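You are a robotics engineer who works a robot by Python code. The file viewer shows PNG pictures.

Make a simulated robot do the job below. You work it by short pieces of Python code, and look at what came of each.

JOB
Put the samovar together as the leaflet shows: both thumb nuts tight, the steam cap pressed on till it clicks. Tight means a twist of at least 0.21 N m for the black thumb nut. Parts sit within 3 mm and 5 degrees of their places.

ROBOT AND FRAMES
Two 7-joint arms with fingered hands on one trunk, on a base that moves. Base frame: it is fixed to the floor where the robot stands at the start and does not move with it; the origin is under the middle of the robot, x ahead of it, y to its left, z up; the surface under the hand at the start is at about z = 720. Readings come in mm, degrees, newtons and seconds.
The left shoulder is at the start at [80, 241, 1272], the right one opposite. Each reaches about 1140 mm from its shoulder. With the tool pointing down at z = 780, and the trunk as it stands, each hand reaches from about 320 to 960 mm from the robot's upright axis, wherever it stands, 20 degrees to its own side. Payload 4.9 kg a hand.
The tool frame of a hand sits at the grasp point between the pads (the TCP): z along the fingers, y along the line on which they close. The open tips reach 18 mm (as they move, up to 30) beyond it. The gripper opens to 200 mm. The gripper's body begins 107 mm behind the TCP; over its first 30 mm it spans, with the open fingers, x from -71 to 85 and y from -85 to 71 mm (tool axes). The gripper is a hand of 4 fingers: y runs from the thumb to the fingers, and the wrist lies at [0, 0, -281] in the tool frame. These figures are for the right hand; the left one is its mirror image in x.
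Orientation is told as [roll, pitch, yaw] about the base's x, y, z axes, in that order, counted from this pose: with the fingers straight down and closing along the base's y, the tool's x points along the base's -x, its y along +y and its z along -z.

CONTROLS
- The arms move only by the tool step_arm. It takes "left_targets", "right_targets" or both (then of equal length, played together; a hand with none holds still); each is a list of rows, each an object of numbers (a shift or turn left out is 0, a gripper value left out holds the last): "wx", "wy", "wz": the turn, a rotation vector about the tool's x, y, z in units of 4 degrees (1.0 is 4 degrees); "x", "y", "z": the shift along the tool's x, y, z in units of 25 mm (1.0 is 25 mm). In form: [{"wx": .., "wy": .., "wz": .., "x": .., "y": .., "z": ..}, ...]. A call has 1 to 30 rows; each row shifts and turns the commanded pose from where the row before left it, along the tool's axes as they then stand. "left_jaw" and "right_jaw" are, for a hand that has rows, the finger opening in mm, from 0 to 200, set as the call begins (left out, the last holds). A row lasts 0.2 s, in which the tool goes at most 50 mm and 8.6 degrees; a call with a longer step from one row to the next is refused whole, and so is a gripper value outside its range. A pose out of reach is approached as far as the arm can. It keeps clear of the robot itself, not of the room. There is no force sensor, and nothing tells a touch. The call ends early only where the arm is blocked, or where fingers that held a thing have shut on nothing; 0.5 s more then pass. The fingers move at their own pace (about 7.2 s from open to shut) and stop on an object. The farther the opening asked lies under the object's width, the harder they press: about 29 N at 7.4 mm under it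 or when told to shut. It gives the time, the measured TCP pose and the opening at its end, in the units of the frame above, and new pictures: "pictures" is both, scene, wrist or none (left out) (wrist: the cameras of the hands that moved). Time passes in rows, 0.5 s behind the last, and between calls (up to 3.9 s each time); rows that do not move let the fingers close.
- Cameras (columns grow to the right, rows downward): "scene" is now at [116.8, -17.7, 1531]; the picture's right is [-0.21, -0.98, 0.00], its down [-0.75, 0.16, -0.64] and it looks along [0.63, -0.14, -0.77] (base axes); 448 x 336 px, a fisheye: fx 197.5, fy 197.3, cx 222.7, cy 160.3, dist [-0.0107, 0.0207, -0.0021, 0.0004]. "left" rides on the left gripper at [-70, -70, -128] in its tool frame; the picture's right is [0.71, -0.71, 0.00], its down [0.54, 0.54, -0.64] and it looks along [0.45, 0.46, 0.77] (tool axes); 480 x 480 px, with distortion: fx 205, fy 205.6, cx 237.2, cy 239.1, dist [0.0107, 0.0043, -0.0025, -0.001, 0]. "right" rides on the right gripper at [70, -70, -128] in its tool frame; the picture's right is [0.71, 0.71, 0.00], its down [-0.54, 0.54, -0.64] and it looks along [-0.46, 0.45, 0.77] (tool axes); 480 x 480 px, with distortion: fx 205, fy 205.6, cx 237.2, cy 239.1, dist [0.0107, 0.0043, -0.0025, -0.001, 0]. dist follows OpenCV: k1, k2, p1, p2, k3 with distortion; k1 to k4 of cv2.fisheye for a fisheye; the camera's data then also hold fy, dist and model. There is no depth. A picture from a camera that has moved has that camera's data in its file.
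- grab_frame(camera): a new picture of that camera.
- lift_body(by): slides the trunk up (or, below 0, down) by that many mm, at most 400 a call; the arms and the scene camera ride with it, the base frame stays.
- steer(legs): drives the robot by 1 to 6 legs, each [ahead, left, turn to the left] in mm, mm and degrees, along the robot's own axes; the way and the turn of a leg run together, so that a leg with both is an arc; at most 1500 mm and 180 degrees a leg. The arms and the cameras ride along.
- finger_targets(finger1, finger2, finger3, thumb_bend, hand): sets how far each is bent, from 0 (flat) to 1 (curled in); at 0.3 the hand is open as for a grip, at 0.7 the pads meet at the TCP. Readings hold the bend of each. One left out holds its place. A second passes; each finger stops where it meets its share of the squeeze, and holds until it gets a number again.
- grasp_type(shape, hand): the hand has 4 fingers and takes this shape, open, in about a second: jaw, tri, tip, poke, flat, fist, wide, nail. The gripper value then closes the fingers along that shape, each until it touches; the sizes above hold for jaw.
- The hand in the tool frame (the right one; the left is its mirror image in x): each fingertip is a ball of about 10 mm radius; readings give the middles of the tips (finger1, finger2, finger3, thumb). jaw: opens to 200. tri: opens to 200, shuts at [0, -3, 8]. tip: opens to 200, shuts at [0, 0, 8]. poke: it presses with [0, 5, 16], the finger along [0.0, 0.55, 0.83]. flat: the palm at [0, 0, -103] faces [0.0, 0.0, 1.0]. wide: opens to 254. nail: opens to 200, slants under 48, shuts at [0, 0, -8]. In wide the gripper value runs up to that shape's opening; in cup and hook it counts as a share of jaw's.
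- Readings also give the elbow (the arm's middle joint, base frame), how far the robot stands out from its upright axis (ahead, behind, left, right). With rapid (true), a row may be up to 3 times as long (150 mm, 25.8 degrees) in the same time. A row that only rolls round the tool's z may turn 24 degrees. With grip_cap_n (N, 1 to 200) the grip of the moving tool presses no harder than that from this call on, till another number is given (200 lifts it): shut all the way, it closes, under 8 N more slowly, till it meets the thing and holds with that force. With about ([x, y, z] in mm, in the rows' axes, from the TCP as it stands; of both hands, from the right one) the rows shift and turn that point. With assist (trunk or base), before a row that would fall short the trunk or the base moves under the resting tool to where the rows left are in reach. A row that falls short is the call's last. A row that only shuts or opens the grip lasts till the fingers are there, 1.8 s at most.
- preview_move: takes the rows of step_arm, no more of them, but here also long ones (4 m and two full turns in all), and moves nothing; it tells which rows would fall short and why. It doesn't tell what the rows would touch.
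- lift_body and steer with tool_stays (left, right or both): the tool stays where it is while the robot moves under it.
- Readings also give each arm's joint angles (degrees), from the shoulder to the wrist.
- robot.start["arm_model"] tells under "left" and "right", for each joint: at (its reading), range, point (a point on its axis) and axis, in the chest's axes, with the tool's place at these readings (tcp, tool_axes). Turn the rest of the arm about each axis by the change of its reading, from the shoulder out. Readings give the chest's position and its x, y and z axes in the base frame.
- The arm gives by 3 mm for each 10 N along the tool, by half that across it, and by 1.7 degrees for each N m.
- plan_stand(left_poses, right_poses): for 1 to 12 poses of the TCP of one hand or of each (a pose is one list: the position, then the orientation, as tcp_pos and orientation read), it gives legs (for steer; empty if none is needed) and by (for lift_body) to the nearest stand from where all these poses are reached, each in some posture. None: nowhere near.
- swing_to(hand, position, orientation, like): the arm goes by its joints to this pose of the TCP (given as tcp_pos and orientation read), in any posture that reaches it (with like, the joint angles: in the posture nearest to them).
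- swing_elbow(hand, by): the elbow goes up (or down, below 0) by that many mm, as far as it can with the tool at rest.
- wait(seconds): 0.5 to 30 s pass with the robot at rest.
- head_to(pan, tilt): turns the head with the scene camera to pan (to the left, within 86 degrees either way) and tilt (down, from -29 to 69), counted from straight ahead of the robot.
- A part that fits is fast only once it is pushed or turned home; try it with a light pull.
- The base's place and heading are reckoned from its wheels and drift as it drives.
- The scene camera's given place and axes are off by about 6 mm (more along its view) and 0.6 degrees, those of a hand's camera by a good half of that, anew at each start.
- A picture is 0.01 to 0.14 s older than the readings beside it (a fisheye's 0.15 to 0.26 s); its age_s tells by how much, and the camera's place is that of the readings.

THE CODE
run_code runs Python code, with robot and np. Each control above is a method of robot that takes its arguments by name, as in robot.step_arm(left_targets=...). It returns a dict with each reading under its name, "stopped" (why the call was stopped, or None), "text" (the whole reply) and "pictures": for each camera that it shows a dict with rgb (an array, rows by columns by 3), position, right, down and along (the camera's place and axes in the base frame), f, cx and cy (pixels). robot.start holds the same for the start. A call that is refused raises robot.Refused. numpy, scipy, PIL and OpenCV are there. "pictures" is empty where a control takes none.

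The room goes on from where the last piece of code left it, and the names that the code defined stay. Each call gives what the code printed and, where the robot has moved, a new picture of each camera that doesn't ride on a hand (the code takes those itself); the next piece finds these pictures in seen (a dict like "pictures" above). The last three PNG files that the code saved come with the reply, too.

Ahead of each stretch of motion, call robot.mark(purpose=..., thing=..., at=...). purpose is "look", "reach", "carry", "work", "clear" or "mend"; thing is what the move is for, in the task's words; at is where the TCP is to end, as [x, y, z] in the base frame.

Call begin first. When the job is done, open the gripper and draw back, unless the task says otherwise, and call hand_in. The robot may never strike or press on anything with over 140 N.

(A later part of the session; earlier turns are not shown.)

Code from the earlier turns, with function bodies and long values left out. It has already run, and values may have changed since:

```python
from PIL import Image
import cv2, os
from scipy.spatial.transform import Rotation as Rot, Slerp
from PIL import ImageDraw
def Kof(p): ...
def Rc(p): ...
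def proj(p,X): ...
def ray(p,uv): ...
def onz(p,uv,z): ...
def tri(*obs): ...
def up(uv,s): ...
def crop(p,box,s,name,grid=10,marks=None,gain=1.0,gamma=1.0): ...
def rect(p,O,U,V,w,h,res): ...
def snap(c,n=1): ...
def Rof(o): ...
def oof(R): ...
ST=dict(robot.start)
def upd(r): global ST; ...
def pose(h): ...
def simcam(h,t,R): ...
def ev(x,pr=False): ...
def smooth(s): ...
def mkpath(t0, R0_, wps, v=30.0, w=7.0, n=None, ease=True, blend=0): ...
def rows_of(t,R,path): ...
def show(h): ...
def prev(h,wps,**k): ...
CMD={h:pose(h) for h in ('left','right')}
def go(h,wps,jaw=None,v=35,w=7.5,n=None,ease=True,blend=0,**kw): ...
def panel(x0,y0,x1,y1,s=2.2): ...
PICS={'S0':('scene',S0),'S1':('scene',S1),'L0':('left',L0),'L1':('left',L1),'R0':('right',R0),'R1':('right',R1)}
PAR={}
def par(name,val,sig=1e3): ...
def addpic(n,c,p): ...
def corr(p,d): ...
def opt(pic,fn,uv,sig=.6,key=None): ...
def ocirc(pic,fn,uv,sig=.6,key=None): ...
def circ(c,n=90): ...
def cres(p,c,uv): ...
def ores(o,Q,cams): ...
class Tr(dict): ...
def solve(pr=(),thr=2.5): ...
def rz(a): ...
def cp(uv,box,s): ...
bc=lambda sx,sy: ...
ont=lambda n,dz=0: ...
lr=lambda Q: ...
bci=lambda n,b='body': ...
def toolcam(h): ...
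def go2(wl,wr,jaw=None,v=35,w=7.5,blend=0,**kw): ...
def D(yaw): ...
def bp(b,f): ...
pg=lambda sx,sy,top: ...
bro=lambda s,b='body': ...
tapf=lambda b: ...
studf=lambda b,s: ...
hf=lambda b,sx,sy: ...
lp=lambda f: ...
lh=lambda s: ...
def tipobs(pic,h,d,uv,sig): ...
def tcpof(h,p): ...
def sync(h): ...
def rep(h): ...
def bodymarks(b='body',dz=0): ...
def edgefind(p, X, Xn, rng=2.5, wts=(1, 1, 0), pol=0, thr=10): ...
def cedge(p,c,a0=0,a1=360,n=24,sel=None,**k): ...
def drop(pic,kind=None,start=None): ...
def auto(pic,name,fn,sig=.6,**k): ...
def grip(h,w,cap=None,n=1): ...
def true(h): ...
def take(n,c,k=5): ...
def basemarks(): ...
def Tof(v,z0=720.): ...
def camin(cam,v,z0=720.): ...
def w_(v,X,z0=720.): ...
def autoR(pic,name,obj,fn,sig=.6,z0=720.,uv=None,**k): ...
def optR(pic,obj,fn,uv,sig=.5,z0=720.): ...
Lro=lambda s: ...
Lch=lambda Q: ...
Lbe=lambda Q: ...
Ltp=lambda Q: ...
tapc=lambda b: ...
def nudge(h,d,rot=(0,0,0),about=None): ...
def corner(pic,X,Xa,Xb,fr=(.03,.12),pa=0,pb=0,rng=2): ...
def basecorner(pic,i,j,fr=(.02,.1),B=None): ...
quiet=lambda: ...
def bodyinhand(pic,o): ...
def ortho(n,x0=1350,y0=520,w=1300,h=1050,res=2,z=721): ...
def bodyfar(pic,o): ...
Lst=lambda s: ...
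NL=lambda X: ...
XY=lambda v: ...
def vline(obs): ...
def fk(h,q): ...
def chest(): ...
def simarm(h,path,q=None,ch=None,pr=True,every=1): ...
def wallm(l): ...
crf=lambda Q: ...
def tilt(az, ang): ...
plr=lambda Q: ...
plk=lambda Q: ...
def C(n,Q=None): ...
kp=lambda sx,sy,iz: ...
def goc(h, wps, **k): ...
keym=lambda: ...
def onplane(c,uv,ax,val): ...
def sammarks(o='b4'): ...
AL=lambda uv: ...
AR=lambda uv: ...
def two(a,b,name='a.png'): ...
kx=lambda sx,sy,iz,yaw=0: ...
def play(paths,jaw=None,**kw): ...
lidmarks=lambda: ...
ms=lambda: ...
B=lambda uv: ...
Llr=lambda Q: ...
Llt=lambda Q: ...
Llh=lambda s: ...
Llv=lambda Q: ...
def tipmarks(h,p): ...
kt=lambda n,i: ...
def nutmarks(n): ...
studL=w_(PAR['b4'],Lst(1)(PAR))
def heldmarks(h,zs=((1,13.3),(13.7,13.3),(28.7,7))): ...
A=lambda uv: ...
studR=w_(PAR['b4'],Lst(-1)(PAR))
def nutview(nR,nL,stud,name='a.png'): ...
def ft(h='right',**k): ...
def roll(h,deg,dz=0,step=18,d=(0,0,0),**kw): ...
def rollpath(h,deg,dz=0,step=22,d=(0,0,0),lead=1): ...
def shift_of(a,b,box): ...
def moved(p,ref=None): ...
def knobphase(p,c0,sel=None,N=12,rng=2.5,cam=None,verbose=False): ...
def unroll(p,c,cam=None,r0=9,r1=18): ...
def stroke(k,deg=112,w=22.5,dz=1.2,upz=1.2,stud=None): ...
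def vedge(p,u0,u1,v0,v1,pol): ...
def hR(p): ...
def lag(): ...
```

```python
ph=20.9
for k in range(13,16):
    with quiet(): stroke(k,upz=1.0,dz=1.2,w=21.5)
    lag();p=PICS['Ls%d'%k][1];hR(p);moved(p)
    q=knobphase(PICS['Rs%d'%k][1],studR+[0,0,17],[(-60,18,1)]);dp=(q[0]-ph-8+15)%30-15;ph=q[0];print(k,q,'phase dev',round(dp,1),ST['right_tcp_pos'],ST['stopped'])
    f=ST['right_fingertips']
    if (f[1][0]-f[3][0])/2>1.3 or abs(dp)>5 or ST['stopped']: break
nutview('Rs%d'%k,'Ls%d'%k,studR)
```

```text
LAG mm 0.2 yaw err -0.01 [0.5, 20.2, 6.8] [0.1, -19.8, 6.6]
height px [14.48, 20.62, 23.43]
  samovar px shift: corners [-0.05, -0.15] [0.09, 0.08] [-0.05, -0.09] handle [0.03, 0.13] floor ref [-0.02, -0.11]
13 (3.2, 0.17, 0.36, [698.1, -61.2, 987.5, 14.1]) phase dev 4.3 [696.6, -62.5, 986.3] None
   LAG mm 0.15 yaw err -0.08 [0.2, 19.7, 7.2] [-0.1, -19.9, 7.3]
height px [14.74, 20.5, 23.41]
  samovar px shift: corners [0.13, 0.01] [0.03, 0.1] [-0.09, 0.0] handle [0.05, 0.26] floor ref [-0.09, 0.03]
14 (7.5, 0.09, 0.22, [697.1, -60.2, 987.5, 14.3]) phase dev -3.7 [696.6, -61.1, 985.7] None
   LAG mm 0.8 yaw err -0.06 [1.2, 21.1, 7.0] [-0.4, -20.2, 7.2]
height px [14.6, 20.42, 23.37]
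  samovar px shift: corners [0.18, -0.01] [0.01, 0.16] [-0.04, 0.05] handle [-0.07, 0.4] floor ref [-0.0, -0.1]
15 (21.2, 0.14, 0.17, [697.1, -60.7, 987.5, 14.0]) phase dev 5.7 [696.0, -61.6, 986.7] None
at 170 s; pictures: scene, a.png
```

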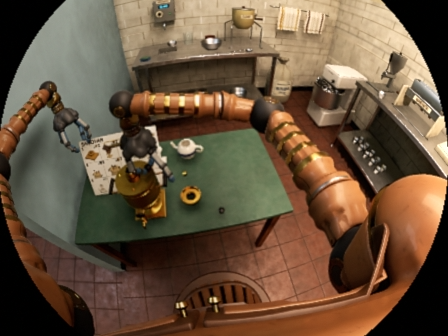

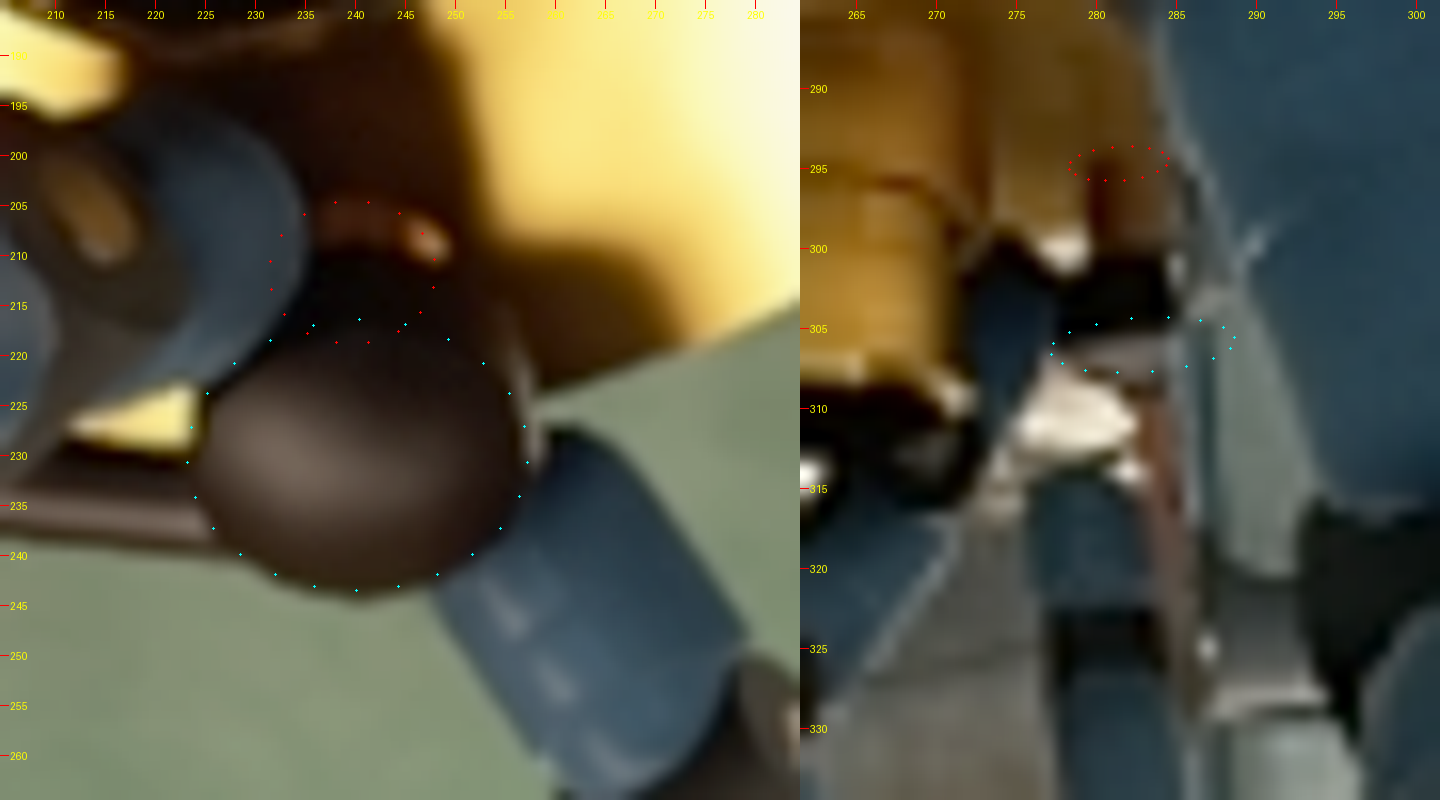

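```python
for k in range(16,19):
    with quiet(): stroke(k,upz=1.0,dz=1.2,w=21.5)
    lag();p=PICS['Ls%d'%k][1];hR(p);moved(p)
    q=knobphase(PICS['Rs%d'%k][1],studR+[0,0,16],[(-60,18,1)]);dp=(q[0]-ph-8+15)%30-15;ph=q[0];print(k,q,'phase dev',round(dp,1),ST['right_tcp_pos'],ST['stopped'])
    f=ST['right_fingertips'];s=shift_of(L27,p,(214,208,230,224))
    if (f[1][0]-f[3][0])/2>1.3 or abs(dp-1.5)>6.5 or ST['stopped'] or s is None or np.abs(s).max()>.7: break
nutview('Rs%d'%k,'Ls%d'%k,studR)
```

```text
Traceback (most recent call last):
  File "code77", line 6, in stroke
    take('Rs%d'%k,'right');take('Ls%d'%k,'left');moved(PICS['Ls%d'%k][1]);print('phase',knobphase(PICS['Rs%d'%k][1],studR+[0,0,18],[(-60,22,1)]))
                                                                                        ~~~~~~~~~^^^^^^^^^^^^^^^^^^^^^^^^^^^^^^^^^^^^^^^^^^^^^^^
  File "code75", line 7, in knobphase
    X=onz(cam,uv,c[2]);th=np.arctan2(X[:,1]-c[1],X[:,0]-c[0]);rr=np.hypot(X[:,0]-c[0],X[:,1]-c[1])
  File "code2", line 31, in onz
    v=np.atleast_2d(ray(p,uv)); t=(z-p['position'][2])/v[:,2]
                    ~~~^^^^^^
  File "code2", line 26, in ray
    else: n=cv2.undistortPoints(uv,Kof(p),np.array(p['dist'],float))
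            ~~~~~~~~~~~~~~~~~~~^^^^^^^^^^^^^^^^^^^^^^^^^^^^^^^^^^^^^
cv2.error: OpenCV(4.12.0) /io/opencv/modules/calib3d/src/undistort.dispatch.cpp:347: error: (-215:Assertion failed) CV_IS_MAT(_src) && CV_IS_MAT(_dst) && (_src->rows == 1 || _src->cols == 1) && (_dst->rows == 1 || _dst->cols == 1) && _src->cols + _src->rows - 1 == _dst->rows + _dst->cols - 1 && (CV_MAT_TYPE(_src->type) == CV_32FC2 || CV_MAT_TYPE(_src->type) == CV_64FC2) && (CV_MAT_TYPE(_dst->type) == CV_32FC2 || CV_MAT_TYPE(_dst->type) == CV_64FC2) in function 'cvUndistortPointsInternal'
at 176 s; pictures: scene
```

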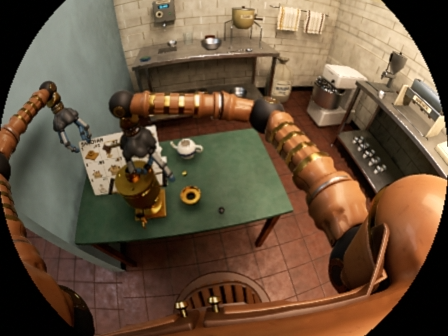

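```python
print(k);show('right');lag();p=PICS['Ls%d'%k][1];hR(p);moved(p)
nutview('Rs%d'%k,'Ls%d'%k,studR)
try: print(knobphase(PICS['Rs%d'%k][1],studR+[0,0,15],[(-60,18,1)]))
except Exception as e: print('fail')
```

```text
16
right t 175.8 pos [696.2, -62.0, 986.9] ori [0.0, 0.0, -146.8] w 26.1 q [6.0, 80.8, -80.8, 93.0, 80.8, -99.5, 124.0] elb [492.2, -420.8, 1210.9] stop None
   LAG mm 3.1 yaw err 0.19 [6.6, 19.8, 6.8] [0.4, -20.7, 6.7]
height px [14.93, 20.84, 23.94]
  samovar px shift: corners [-0.05, -0.24] [0.03, 0.17] [-0.17, -0.21] handle [-0.36, -0.27] floor ref [0.02, -0.18]
(14.8, 0.15, 0.23, [697.9, -59.2, 985.5, 15.6])
at 176 s; pictures: a.png
```

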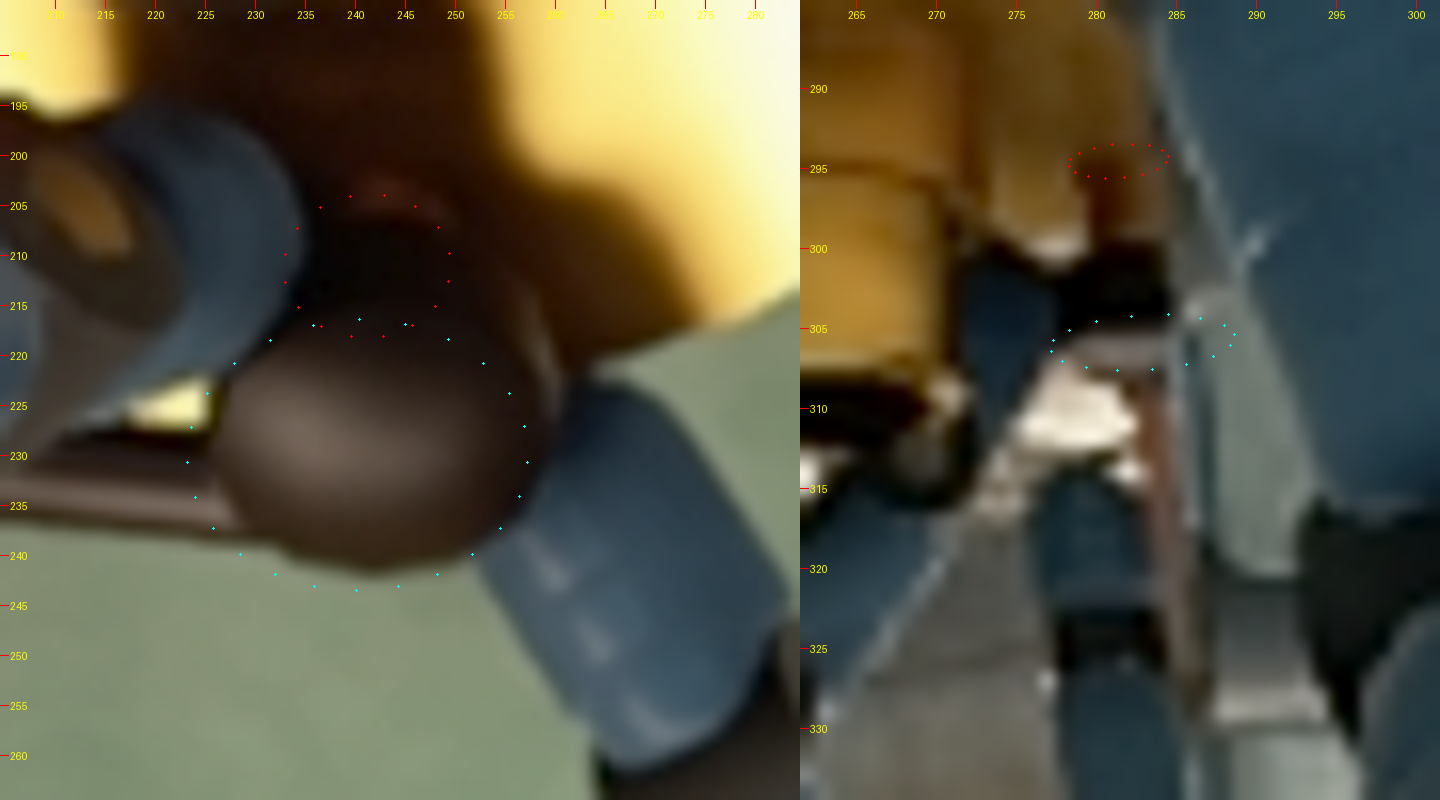

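```python
def relrot(a,b,h='right'):
    # small motion of the hand between two pictures, from far features
    ga,gb=[cv2.cvtColor(p['rgb'],cv2.COLOR_RGB2GRAY) for p in(a,b)]
    pts=cv2.goodFeaturesToTrack(ga,400,.01,6);q,st,_=cv2.calcOpticalFlowPyrLK(ga,gb,pts,None,winSize=(13,13),maxLevel=1)
    return pts[st[:,0]==1,0],q[st[:,0]==1,0]
def flowpic(a,b,name):
    p,q=relrot(a,b);im=Image.fromarray(b['rgb']).resize((960,960),Image.BICUBIC);d=ImageDraw.Draw(im)
    for u,v in zip(p,q):
        if np.linalg.norm(v-u)<5: d.line([*(u*2),*(u*2+(v-u)*14)],fill=(0,255,255));d.ellipse([*(u*2-2),*(u*2+2)],fill=(255,0,0))
    im.save(name)
def release(w=35):
    a=snap('right',4);t0,R0_=true('right');q0=ST['right_joint angles'];grip('right',w);b=snap('right',4);t1,R1_=true('right')
    e=np.degrees(Rot.from_matrix(R1_@R0_.T).as_rotvec());print('spring back deg',e.round(2).tolist(),'=> Nm',round(-e[2]/1.7,2),'shift',t1-t0,np.array(ST['right_joint angles'])-q0)
    return a,b
a_,b_=release();flowpic(a_,b_,'a.png');p=snap('left',3);moved(p);hR(p)
```

```text
right t 177.1 pos [697.3, -62.3, 987.1] ori [0.0, 0.1, -146.8] w 36.3 q [6.0, 80.8, -80.7, 93.0, 80.8, -99.4, 124.1] elb [492.2, -420.8, 1210.9] stop None
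spring back deg [0.08, -0.1, -0.01] => Nm 0.01 shift [1.9 0.1 0.2] [0.  0.  0.1 0.  0.  0.1 0.1]
  samovar px shift: corners [0.08, 0.05] [0.03, 0.12] [-0.05, 0.03] handle [-0.11, 0.22] floor ref [-0.09, -0.01]
height px [14.31, 20.34, 23.33]
at 177 s; pictures: scene, a.png
```

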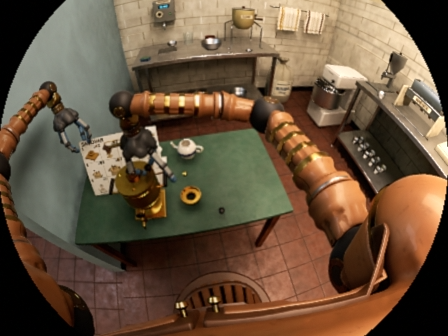

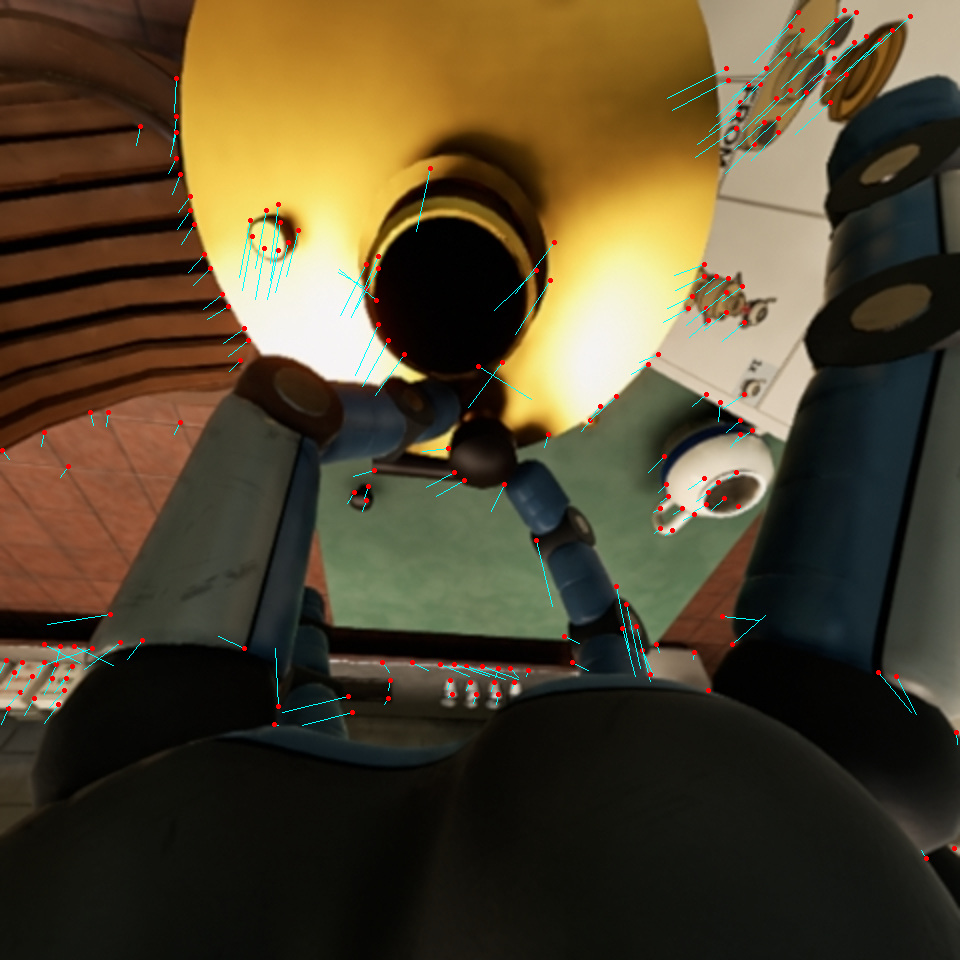

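```python
def kph(p,stud,sel=[(-75,15,1)]):
    best=None;cam=corr(p,PAR['cam_right'])
    for d in [(0,0),(1.5,0),(-1.5,0),(0,1.5),(0,-1.5),(2,2),(-2,2),(2,-2),(-2,-2)]:
        try:
            q=knobphase(p,stud+[d[0],d[1],16],sel,cam=cam)
            if 12<q[3][3]<15.5 and(best is None or q[2]<best[2]): best=q
        except Exception: pass
    return best
r=play({'right':rollpath('right',-80,dz=-.8,lead=0)});rep('right')
Ro17=snap('right',4);print(kph(Ro17,studR))
LOG=[]
def tstep(deg,dx=0,stud=None,**kw):
    t,R=CMD['right'];R1_=R@rz(deg);lead=kw.pop('lead',0)
    with quiet(): r=play({'right':rollpath('right',deg,step=abs(deg)/2+.01,lead=lead,d=R1_[:,0]*dx,dz=kw.pop('dz',0))},**kw)
    print(ST['right_tcp_pos'],ST['right_orientation'],'q7',ST['right_joint angles'][6],ST['stopped']);lag();a=snap('right',4);b=snap('left',4);moved(b);print('  phase',kph(a,stud));LOG.append((a,b,dict(ST),CMD['right']))
tstep(6,-1,studR,jaw={'right':21.5},lead=1,dz=1.2)
tstep(8,-1.5,studR)
tstep(8,-1.5,studR)
Image.fromarray(np.hstack([np.array(crop(l[0],(205,190,290,265),6,None,gamma=.6)) for l in LOG[-3:]])).save('a.png')
```

```text
right t 178.5 pos [697.0, -61.7, 987.0] ori [0.1, 0.1, -66.7] w 34.3 q [6.3, 83.4, -83.3, 92.7, 83.3, -96.7, 44.2] elb [495.9, -428.2, 1226.3] stop None
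   err [-0.8 -0.1  0.1] [-0.   0.2  0.3]
   cam-tcp right [697.7 -61.  987.8] [0.08, 0.06, -66.71] err [-0.   0.6  0.9] [-0.07, 0.25, 0.29]
   tips [[146.3, -0.8, -13.2], [0.0, 27.5, 8.0], [-146.9, 0.5, -14.1], [-0.3, -27.4, 7.9]] [0.0, 0.63, 0.0, 0.63]
(17.0, 0.21, 0.09, [699.0, -60.5, 986.5, 13.9])
[696.9, -62.5, 985.7] [0.2, 0.1, -72.4] q7 50.0 None
   LAG mm 0.7 yaw err 0.56 [1.8, 19.6, 7.2] [0.4, -19.9, 6.7]
  samovar px shift: corners [0.13, 0.01] [-0.08, 0.11] [-0.02, 0.1] handle [-0.01, 0.23] floor ref [-0.07, -0.01]
  phase (17.6, 0.16, 0.05, [696.4, -61.7, 986.5, 13.3])
[697.0, -62.9, 985.8] [0.0, 0.0, -80.8] q7 58.3 None
   LAG mm 2.4 yaw err 0.22 [5.2, 19.4, 6.7] [0.4, -19.9, 6.7]
  samovar px shift: corners [-0.09, -0.04] [0.02, 0.25] [-0.04, 0.04] handle [0.05, 0.03] floor ref [-0.01, -0.09]
  phase (15.7, 0.16, 0.05, [696.9, -61.1, 986.5, 13.4])
[697.5, -63.9, 986.6] [-0.1, 0.1, -88.4] q7 65.7 None
   LAG mm 2.95 yaw err 0.65 [6.3, 20.5, 6.3] [0.4, -19.9, 6.7]
  samovar px shift: corners [0.1, -0.13] [-0.07, 0.14] [-0.04, -0.09] handle [0.14, 0.07] floor ref [-0.06, -0.05]
  phase (15.6, 0.17, 0.07, [696.5, -60.9, 986.5, 13.3])
at 182 s; pictures: scene, a.png
```

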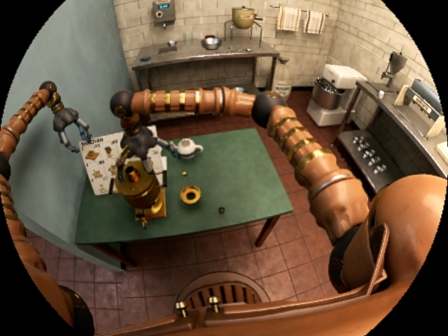

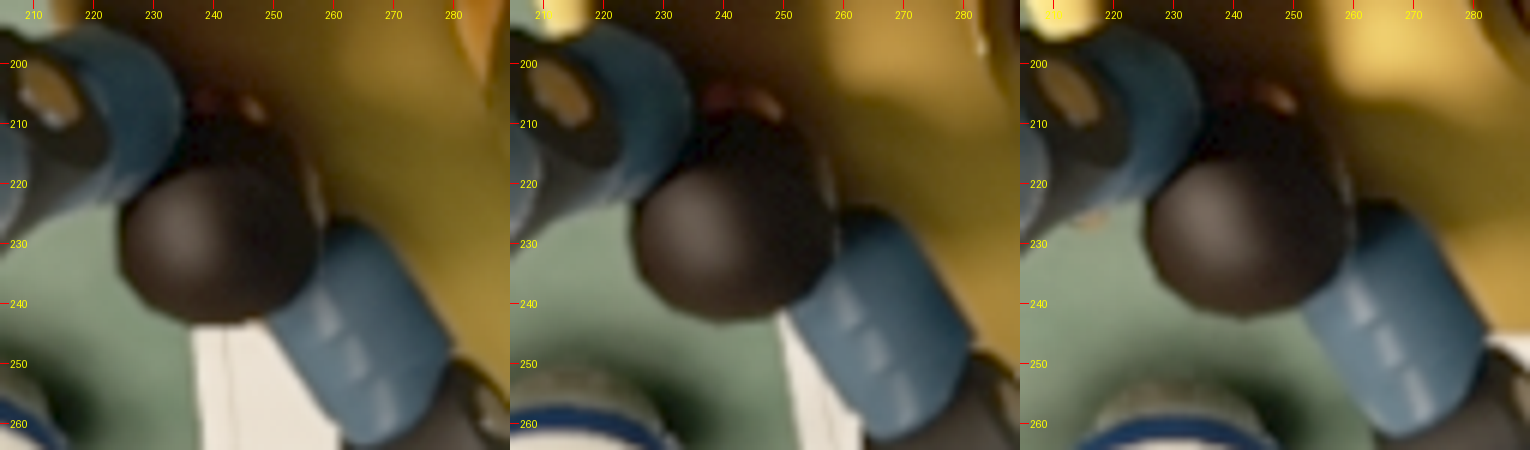

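```python
tstep(8,-.5,studR,jaw={'right':14},lead=1)
tstep(10,-.5,studR)
Image.fromarray(np.hstack([np.array(crop(l[0],(205,190,290,265),6,None,gamma=.6)) for l in LOG[-3:]])).save('a.png')
```

```text
[697.1, -64.0, 986.5] [0.1, 0.1, -96.1] q7 73.5 None
   LAG mm 3.05 yaw err 0.85 [6.5, 18.9, 4.9] [0.4, -19.9, 6.7]
  samovar px shift: corners [0.06, 0.02] [0.01, 0.24] [-0.01, 0.07] handle [0.28, 0.17] floor ref [0.0, -0.11]
  phase (9.6, 0.14, 0.06, [697.1, -59.6, 986.5, 13.3])
[696.3, -63.0, 987.1] [0.0, 0.1, -106.1] q7 83.3 None
   LAG mm 3.05 yaw err 0.95 [6.5, 18.9, 4.9] [0.4, -19.9, 6.7]
  samovar px shift: corners [0.05, -0.02] [0.04, 0.09] [-0.0, 0.02] handle [0.27, 0.21] floor ref [-0.08, 0.05]
  phase (29.7, 0.18, 0.08, [696.2, -61.1, 986.5, 13.4])
at 184 s; pictures: scene, a.png
```

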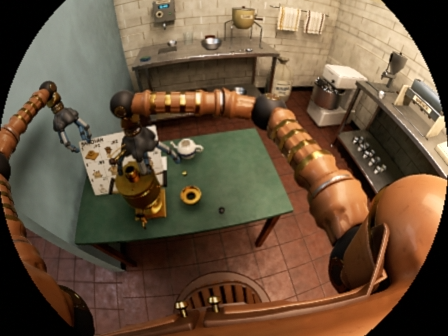

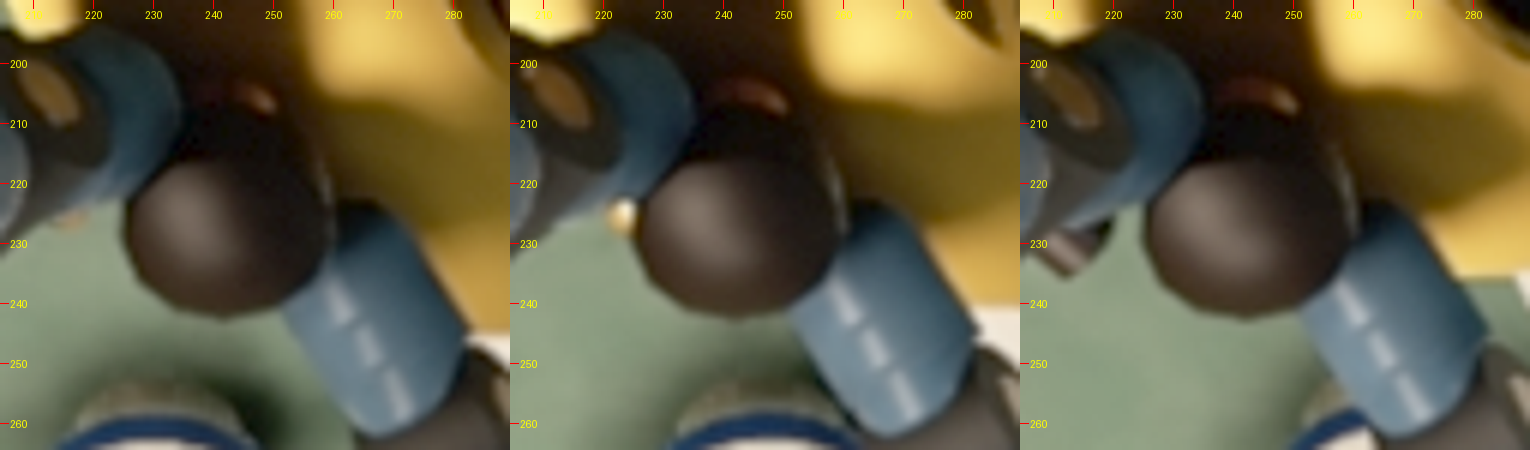

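```python
tstep(10,0,studR)
Image.fromarray(np.hstack([np.array(crop(l[0],(205,190,290,265),6,None,gamma=.6)) for l in LOG[-3:]])).save('a.png')
```

```text
[695.8, -63.0, 987.1] [0.2, 0.0, -115.7] q7 93.1 None
   LAG mm 3.05 yaw err 1.31 [6.5, 18.9, 4.9] [0.4, -19.9, 6.7]
  samovar px shift: corners [0.13, 0.02] [0.02, 0.23] [-0.09, 0.03] handle [0.17, 0.21] floor ref [-0.05, 0.02]
  phase (20.8, 0.15, 0.06, [697.1, -61.4, 986.5, 13.3])
at 185 s; pictures: scene, a.png
```

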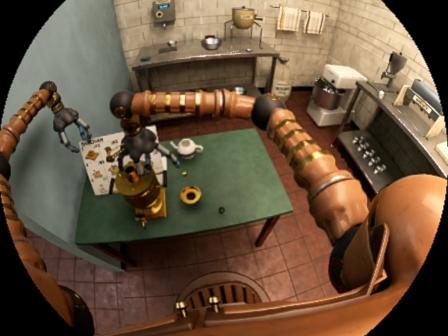

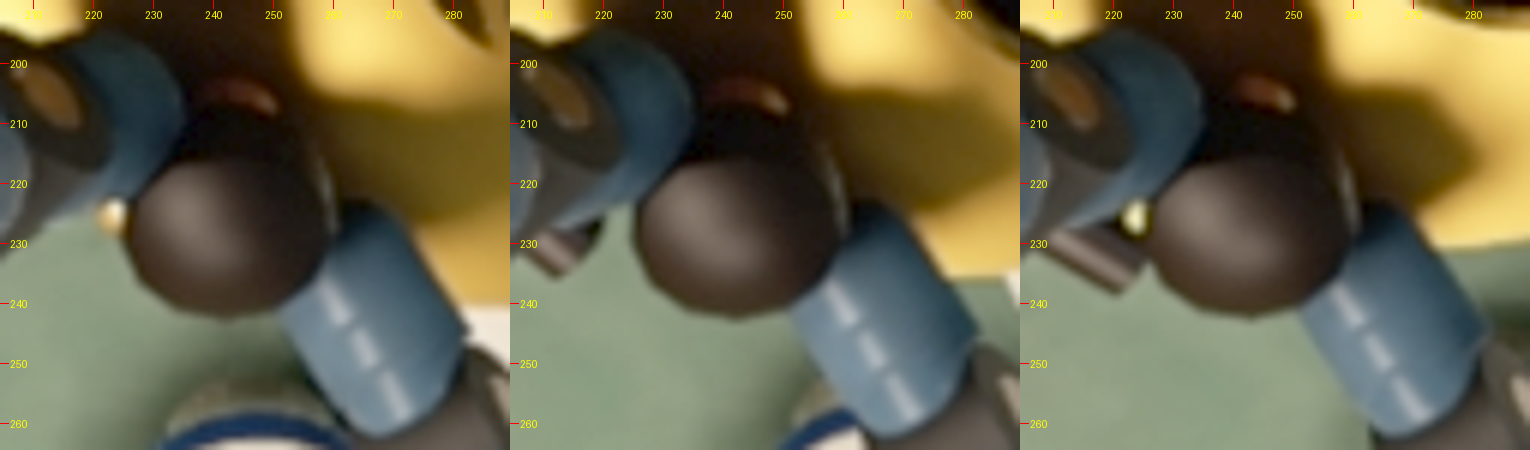

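```python
a_,b_=release(37);p=snap('left',3);moved(p);lag();print(kph(b_,studR))
```

```text
right t 186.1 pos [696.1, -63.9, 987.0] ori [0.2, 0.5, -116.9] w 38.4 q [6.8, 82.1, -82.0, 93.4, 81.9, -97.9, 94.1] elb [493.2, -430.6, 1215.7] stop None
spring back deg [0.41, -0.15, -1.2] => Nm 0.7 shift [ 1.1 -1.5  0.8] [ 0.3 -0.1  0.2  0.1 -0.2  0.1  1. ]
  samovar px shift: corners [0.09, 0.04] [0.02, 0.12] [-0.05, 0.09] handle [0.25, -0.01] floor ref [-0.04, -0.02]
   LAG mm 2.65 yaw err 0.12 [5.7, 25.9, 5.9] [0.4, -26.3, 5.7]
(24.7, 0.19, 0.06, [696.9, -63.3, 986.5, 13.2])
at 186 s; pictures: scene
```

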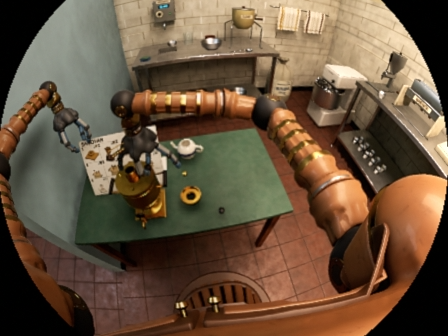

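```python
def fingerpts(chain,ax,sg):
    ch=np.array(chain,float);P_=np.vstack([np.linspace(ch[i],ch[i+1],8) for i in range(len(ch)-1)]);X=np.zeros((len(P_),3));X[:,ax]=sg*P_[:,0];X[:,2]=P_[:,1];return X,P_[:,2]
def dcyl(X,c,r_,zt_):
    a=np.hypot(X[:,0]-c[0],X[:,1]-c[1])-r_;b=X[:,2]-zt_;return np.hypot(np.maximum(a,0),np.maximum(b,0))+np.minimum(np.maximum(a,b),0)
def RB_(yaw,th=14): return tilt(yaw+180,th)@D(yaw)
G=np.r_[studL[:2],980.5];sc=PAR['b4'][:2]
for yaw in(-60,-64,-68,-100,-109,-125,-182,-186,-190):
    R=RB_(yaw);t=G-7.5*R[:,2];o=[]
    for ch,ax,sg in [([(28,8,10),(47,-9,11.5),(55,-25,11.5),(66,-45,14.5)],1,1),([(28,8,10),(45,-14,12.5),(55,-30,12),(68,-48,15)],1,-1),([(116,6,10),(114,-12,11.5),(98,-55,14.5),(55,-110,14)],0,-1)]:
        X,rr=fingerpts(ch,ax,sg);W=t+X@R.T;o.append([round(float((dcyl(W,*a)-rr).min()),1) for a in((sc,22,1005.5),(sc,27.5,981),(studR,13.5,988))])
    print(yaw,o)
nB=np.r_[PAR['nutB'][:2],741]
R=RB_(-66)
prev('right',[(CMD['right'][0]+[0,0,45],None),(XY((575,-20,1020)),RB_(-85,8)),(nB-7.5*R[:,2]+[0,0,50],R),(nB-7.5*R[:,2],R),(XY((575,0,1020)),R),(G+[0,0,70],R),(G,R),(G,RB_(-125)),(G,RB_(-185))],v=80,w=22,ease=False)
```

```text
-60 [[59.6, 54.1, 124.7], [1.4, 2.2, 76.0], [64.6, 71.1, 79.0]]
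-64 [[59.0, 53.5, 123.6], [4.5, 3.9, 79.0], [60.7, 66.9, 71.7]]
-68 [[58.2, 52.7, 122.3], [7.6, 5.8, 82.0], [56.9, 62.7, 64.4]]
-100 [[49.3, 43.8, 109.7], [27.3, 21.8, 101.0], [26.4, 33.3, 14.1]]
-109 [[45.9, 40.4, 105.5], [31.7, 26.2, 105.4], [19.6, 28.2, 12.0]]
-125 [[39.1, 33.6, 97.7], [39.2, 33.7, 112.7], [14.3, 24.8, 21.2]]
-182 [[6.9, 4.8, 58.2], [58.2, 52.7, 129.4], [57.0, 62.8, 119.1]]
-186 [[3.6, 2.8, 55.6], [59.0, 53.5, 129.8], [60.9, 67.0, 124.7]]
-190 [[0.5, 1.0, 53.4], [59.6, 54.1, 130.2], [64.7, 71.2, 130.0]]
21 every row is in reach
right fingertips at the last pose, as now bent (base frame): [[853.0, 45.0, 945.0], [740.0, 30.0, 972.0], [623.0, 65.0, 1003.0], [740.0, 81.0, 973.0]]
at 186 s; pictures: scene
```

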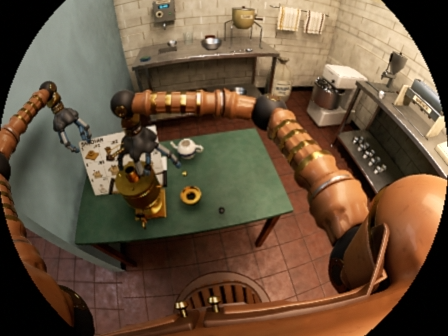

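```python
robot.mark(purpose='reach',thing='thumb nut',at=[507,-274,748])
R=RB_(-40);sync('right')
r=go('right',[(CMD['right'][0]+[0,0,50],None),(XY((600,-20,1020)),RB_(-75,7)),(nB-7.5*R[:,2]+[0,0,120],R),(nB-7.5*R[:,2]+[0,0,40],R)],v=36,blend=1,jaw=42);rep('right')
take('R30','right');take('L34','left');take('S11','scene');moved(L34)
two(crop(C('R30'),(200,160,280,260),9,None,grid=5,marks=nutmarks('nutB'),gamma=.6),crop(C('L34'),(220,265,300,325),10,None,marks=sammarks(),gamma=.7))
```

```text
right t 190.0 pos [507.9, -274.1, 787.4] ori [-0.4, -14.1, -40.0] w 41.4 q [37.1, 79.6, -117.3, 130.6, 51.6, -84.8, 32.9] elb [351.5, -617.1, 1171.6] stop None
   err [ 1.9 -1.  -0.9] [-0.4  0.2 -0.1]
   cam-tcp right [ 508.2 -274.3  788.3] [-0.35, -14.07, -39.94] err [ 2.3 -1.2  0.1] [-0.31, 0.16, -0.03]
   tips [[146.4, -0.1, -13.0], [0.3, 31.0, 8.0], [-145.3, 0.0, -12.6], [-0.2, -31.3, 7.8]] [0.0, 0.62, 0.0, 0.62]
  samovar px shift: corners [0.05, -0.05] [0.19, 0.23] [-0.19, -0.04] handle [0.12, 0.03] floor ref [-0.03, -0.08]
at 190 s; pictures: scene, a.png
```

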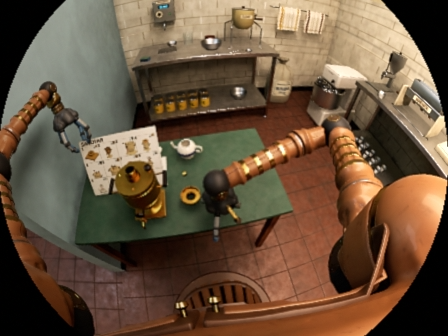

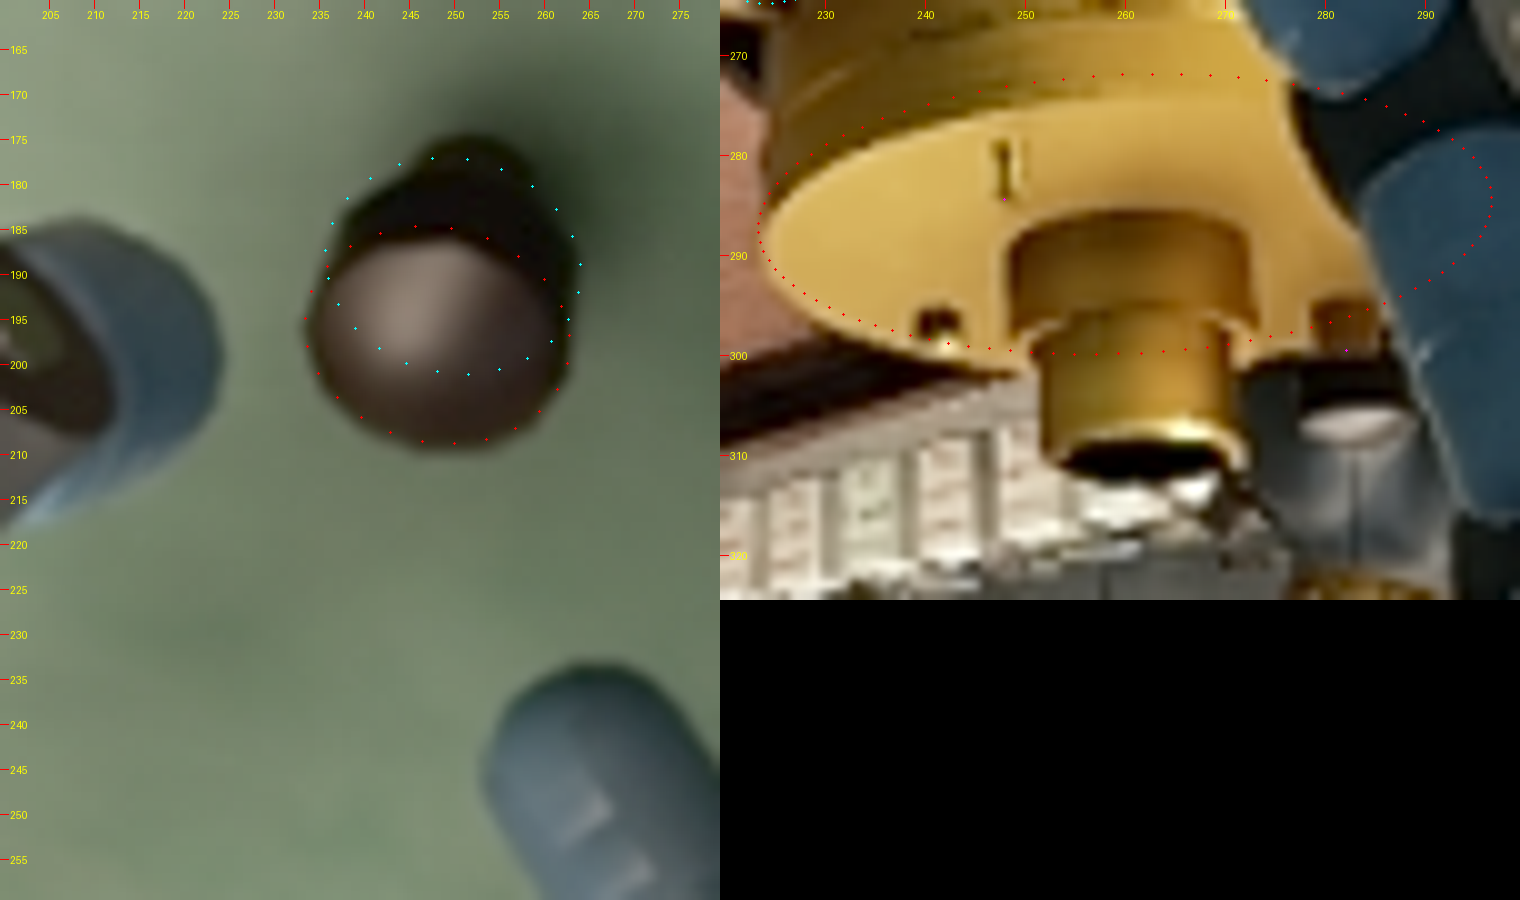

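```python
A=lambda uv:cp(uv,(200,160),9)
ocirc('R30',kt('nutB',0),A([(430,232),(305,325),(350,420),(450,454),(540,425),(572,360)]),.6)
ocirc('R30',lambda Q:np.r_[Q['nutB'][:2],Q['zt'],Q['shank']],A([(420,160),(470,134),(525,158)]),.6)
solve(['nutB','knob','zt','pic_R30'],thr=3.5)
def best(h,n): return tcpof(h,corr(PICS[n][1],PAR['pic_'+n]))
nB=np.r_[PAR['nutB'][:2],PAR['knob'][:2].mean()]
CMD['right']=best('right','R30');R=RB_(-40)
r=go('right',[(nB-7.3*R[:,2],R)],v=14);rep('right')
take('R31','right')
def inhand(h,G_,zs=((6.2,13.3),(-6,13.3),(-21.2,7.4))):
    t,R=true(h);g=t+R@np.array(G_,float);return [circ([g[0],g[1],g[2]+z,r_],24) for z,r_ in zs]
crop(C('R31'),(190,175,290,275),9,'a.png',grid=5,marks=inhand('right',(0,0,7.3)),gamma=.6)
```

```text
rms 0.52
nutB [507.54, -274.13, 741.23] +- [0.7, 0.48, 1.4]
knob [747.47, 736.09, 13.41] +- [1.14, 1.38, 0.16]
zt [719.57] +- [0.85]
pic_R30 [-0.09, -0.3, -0.01, -0.03, 0.01, 0.0] +- [0.42, 0.44, 0.49, 0.08, 0.08, 0.08]
right t 191.4 pos [503.8, -273.8, 748.7] ori [0.0, -13.9, -40.1] w 41.4 q [36.7, 77.2, -121.3, 128.0, 47.4, -82.2, 33.5] elb [349.6, -612.2, 1157.7] stop None
   err [-2.4 -0.8 -0.2] [ 0.1  0.1 -0.1]
   cam-tcp right [ 504.6 -273.3  749.5] [0.01, -13.95, -40.11] err [-1.5 -0.3  0.6] [0.04, 0.03, -0.11]
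   tips [[146.4, -0.1, -13.0], [0.3, 31.0, 8.0], [-145.3, 0.0, -12.6], [-0.2, -31.3, 7.8]] [0.0, 0.62, 0.0, 0.62]
at 191 s; pictures: scene, a.png
```

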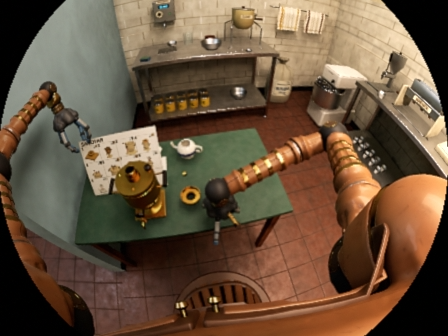

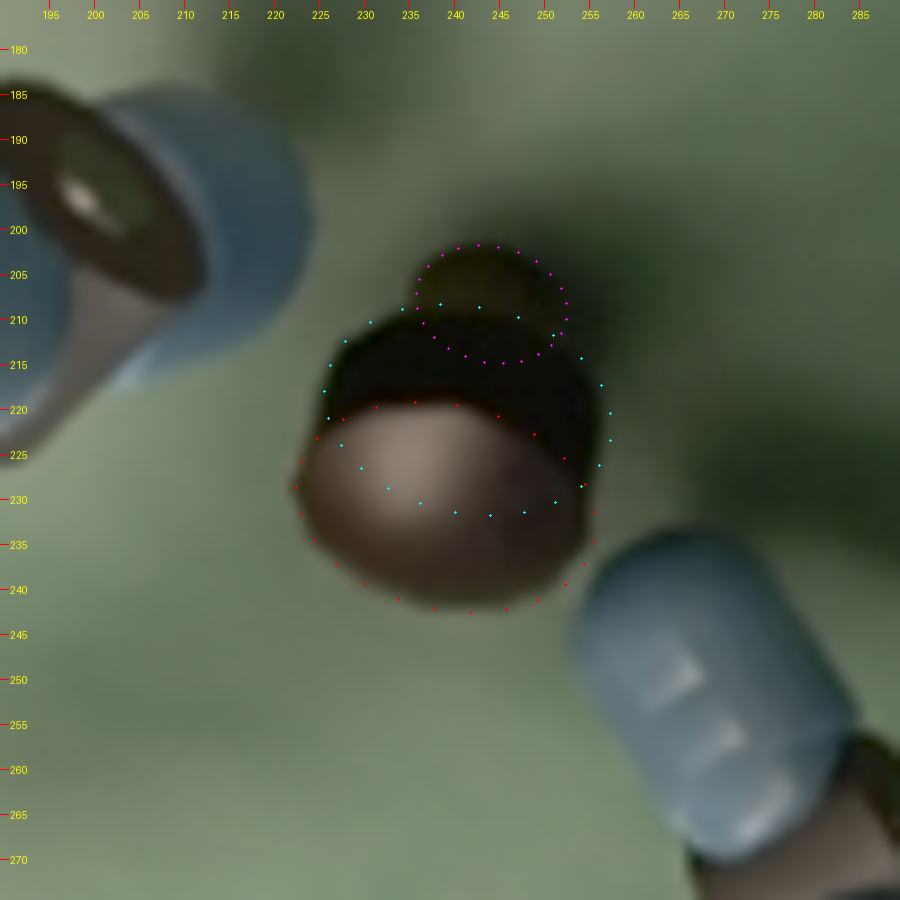

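```python
r=play({'right':[nudge('right',(.2,0,0))]*3},jaw={'right':15},grip_cap_n=10)
take('R32','right');im1=crop(C('R32'),(205,185,285,265),8,None,grid=5,marks=inhand('right',(0,0,7.3)),gamma=.6)
studL=w_(PAR['b4'],Lst(1)(PAR));studR=w_(PAR['b4'],Lst(-1)(PAR))
if 22<ST['right_gripper_width']<29:
    robot.mark(purpose='carry',thing='thumb nut',at=[float(studL[0]),float(studL[1]),990])
    R=RB_(-68);hov=studL+[0,0,21.2+9]-7.3*R[:,2];sync('right')
    r=go('right',[(CMD['right'][0]+[0,0,50],RB_(-40)),(XY((590,-20,1000)),RB_(-50)),(XY((640,150,1060)),RB_(-60)),(hov+[-3,-6,48],R),(hov,R)],v=36,blend=1.0);rep('right')
    take('R33','right');take('L35','left')
    crop(C('R33'),(150,130,330,320),6,'a.png',grid=10,marks=sammarks()+[w_(PAR['b4'],circ(Lch(PAR),30))]+inhand('right',(0,0,7.3)),gamma=.7)
    two(im1,crop(C('L35'),(225,268,275,318),14,None,grid=5,marks=sammarks()+inhand('right',(0,0,7.3)),gamma=.7),'b.png')
```

```text
right t 192.9 pos [503.3, -273.6, 748.5] ori [0.1, -13.9, -40.1] w 24.6 q [36.7, 77.2, -121.3, 128.1, 47.3, -82.2, 33.5] elb [348.1, -610.7, 1149.7] stop None
   err [-3.1 -0.6 -0.4] [ 0.1  0.  -0.1]
right t 197.4 pos [734.7, 60.5, 1009.2] ori [-0.2, -14.2, -67.7] w 23.5 q [-16.5, 93.5, -93.6, 71.5, 84.7, -98.1, 47.0] elb [521.3, -248.3, 1299.3] stop None
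   err [-2.6  1.8  1.3] [-0.3  0.1  0.3]
   cam-tcp right [ 735.    60.3 1009.2] [-0.2, -14.24, -67.73] err [-2.4  1.7  1.4] [-0.29, 0.09, 0.22]
   tips [[116.1, 0.5, 5.8], [-0.3, 21.7, 8.0], [-115.6, 0.5, 6.2], [0.2, -20.2, 6.8]] [0.26, 0.65, 0.26, 0.65]
at 197 s; pictures: scene, a.png, b.png
```

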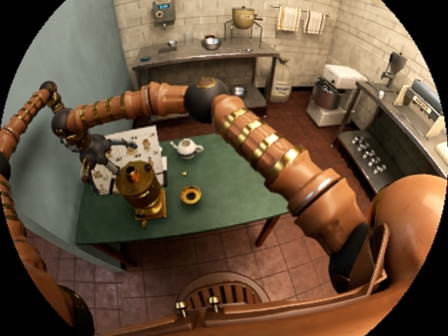

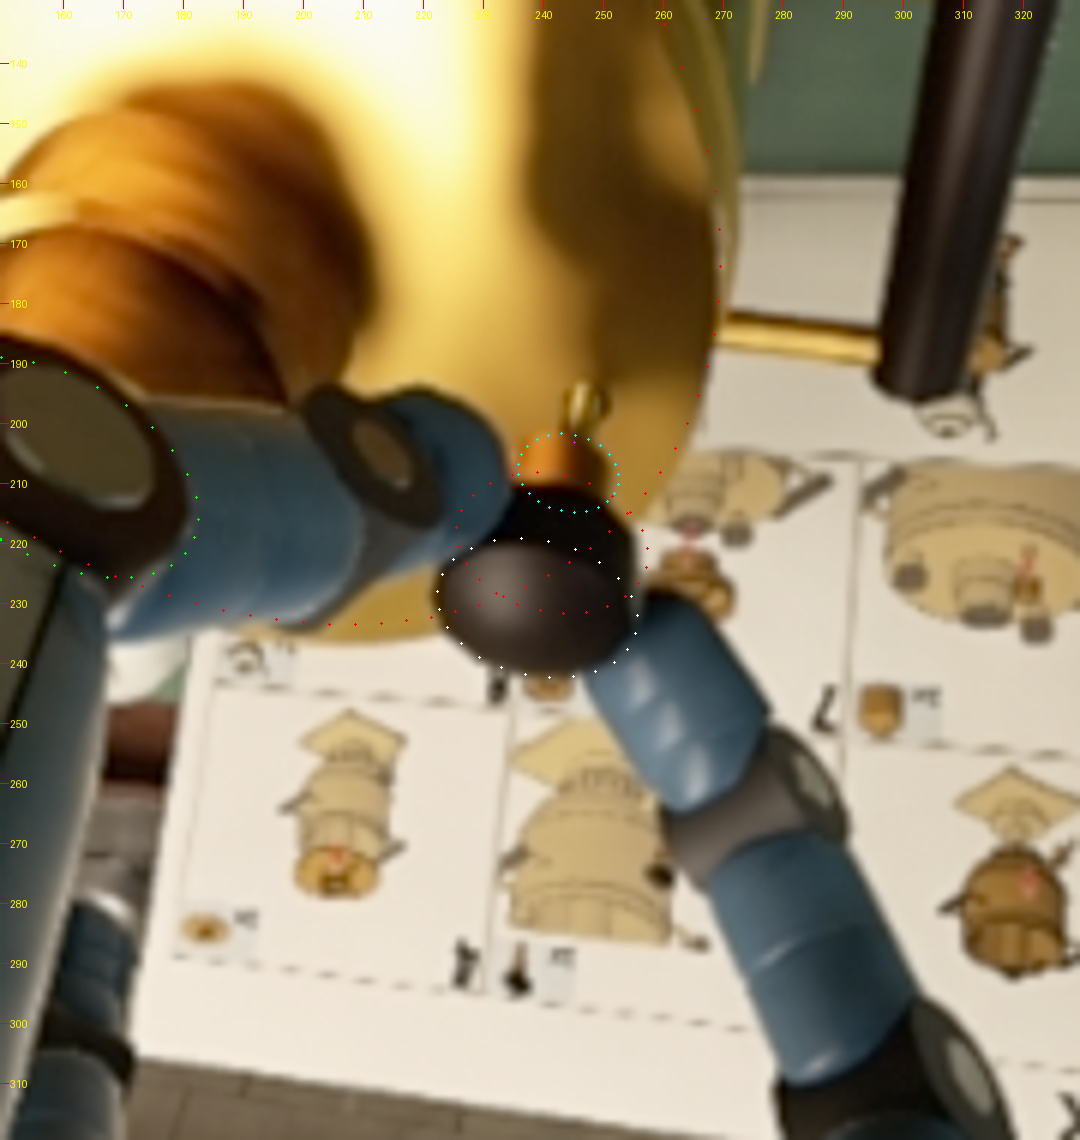

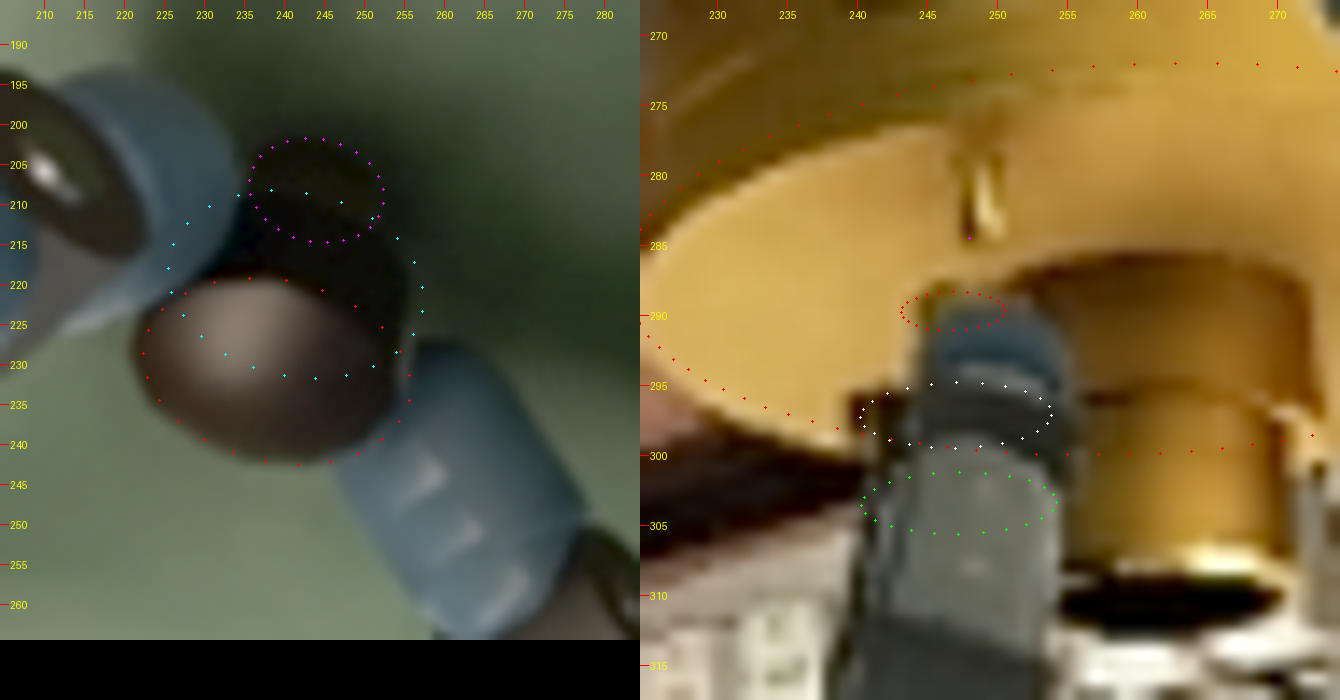

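```python
c=C('R33');t,R=true('right');nb=t+R@[0,-.2,7.3]-[0,0,21.2]
s1=onz(c,cp((584,401),(150,130),6),959.4);print(s1,studL,nb)
crop(c,(225,185,265,225),22,'a.png',grid=5,marks=[circ([*s1[:2],959.4,4],16),circ([*s1[:2],970.5,3],12),circ([*nb,7.4],24)],gamma=.6)
```

```text
[738.8  56.6 959.4] [738.   57.  970.6] [735.4  58.6 981. ]
at 197 s; pictures: a.png
```

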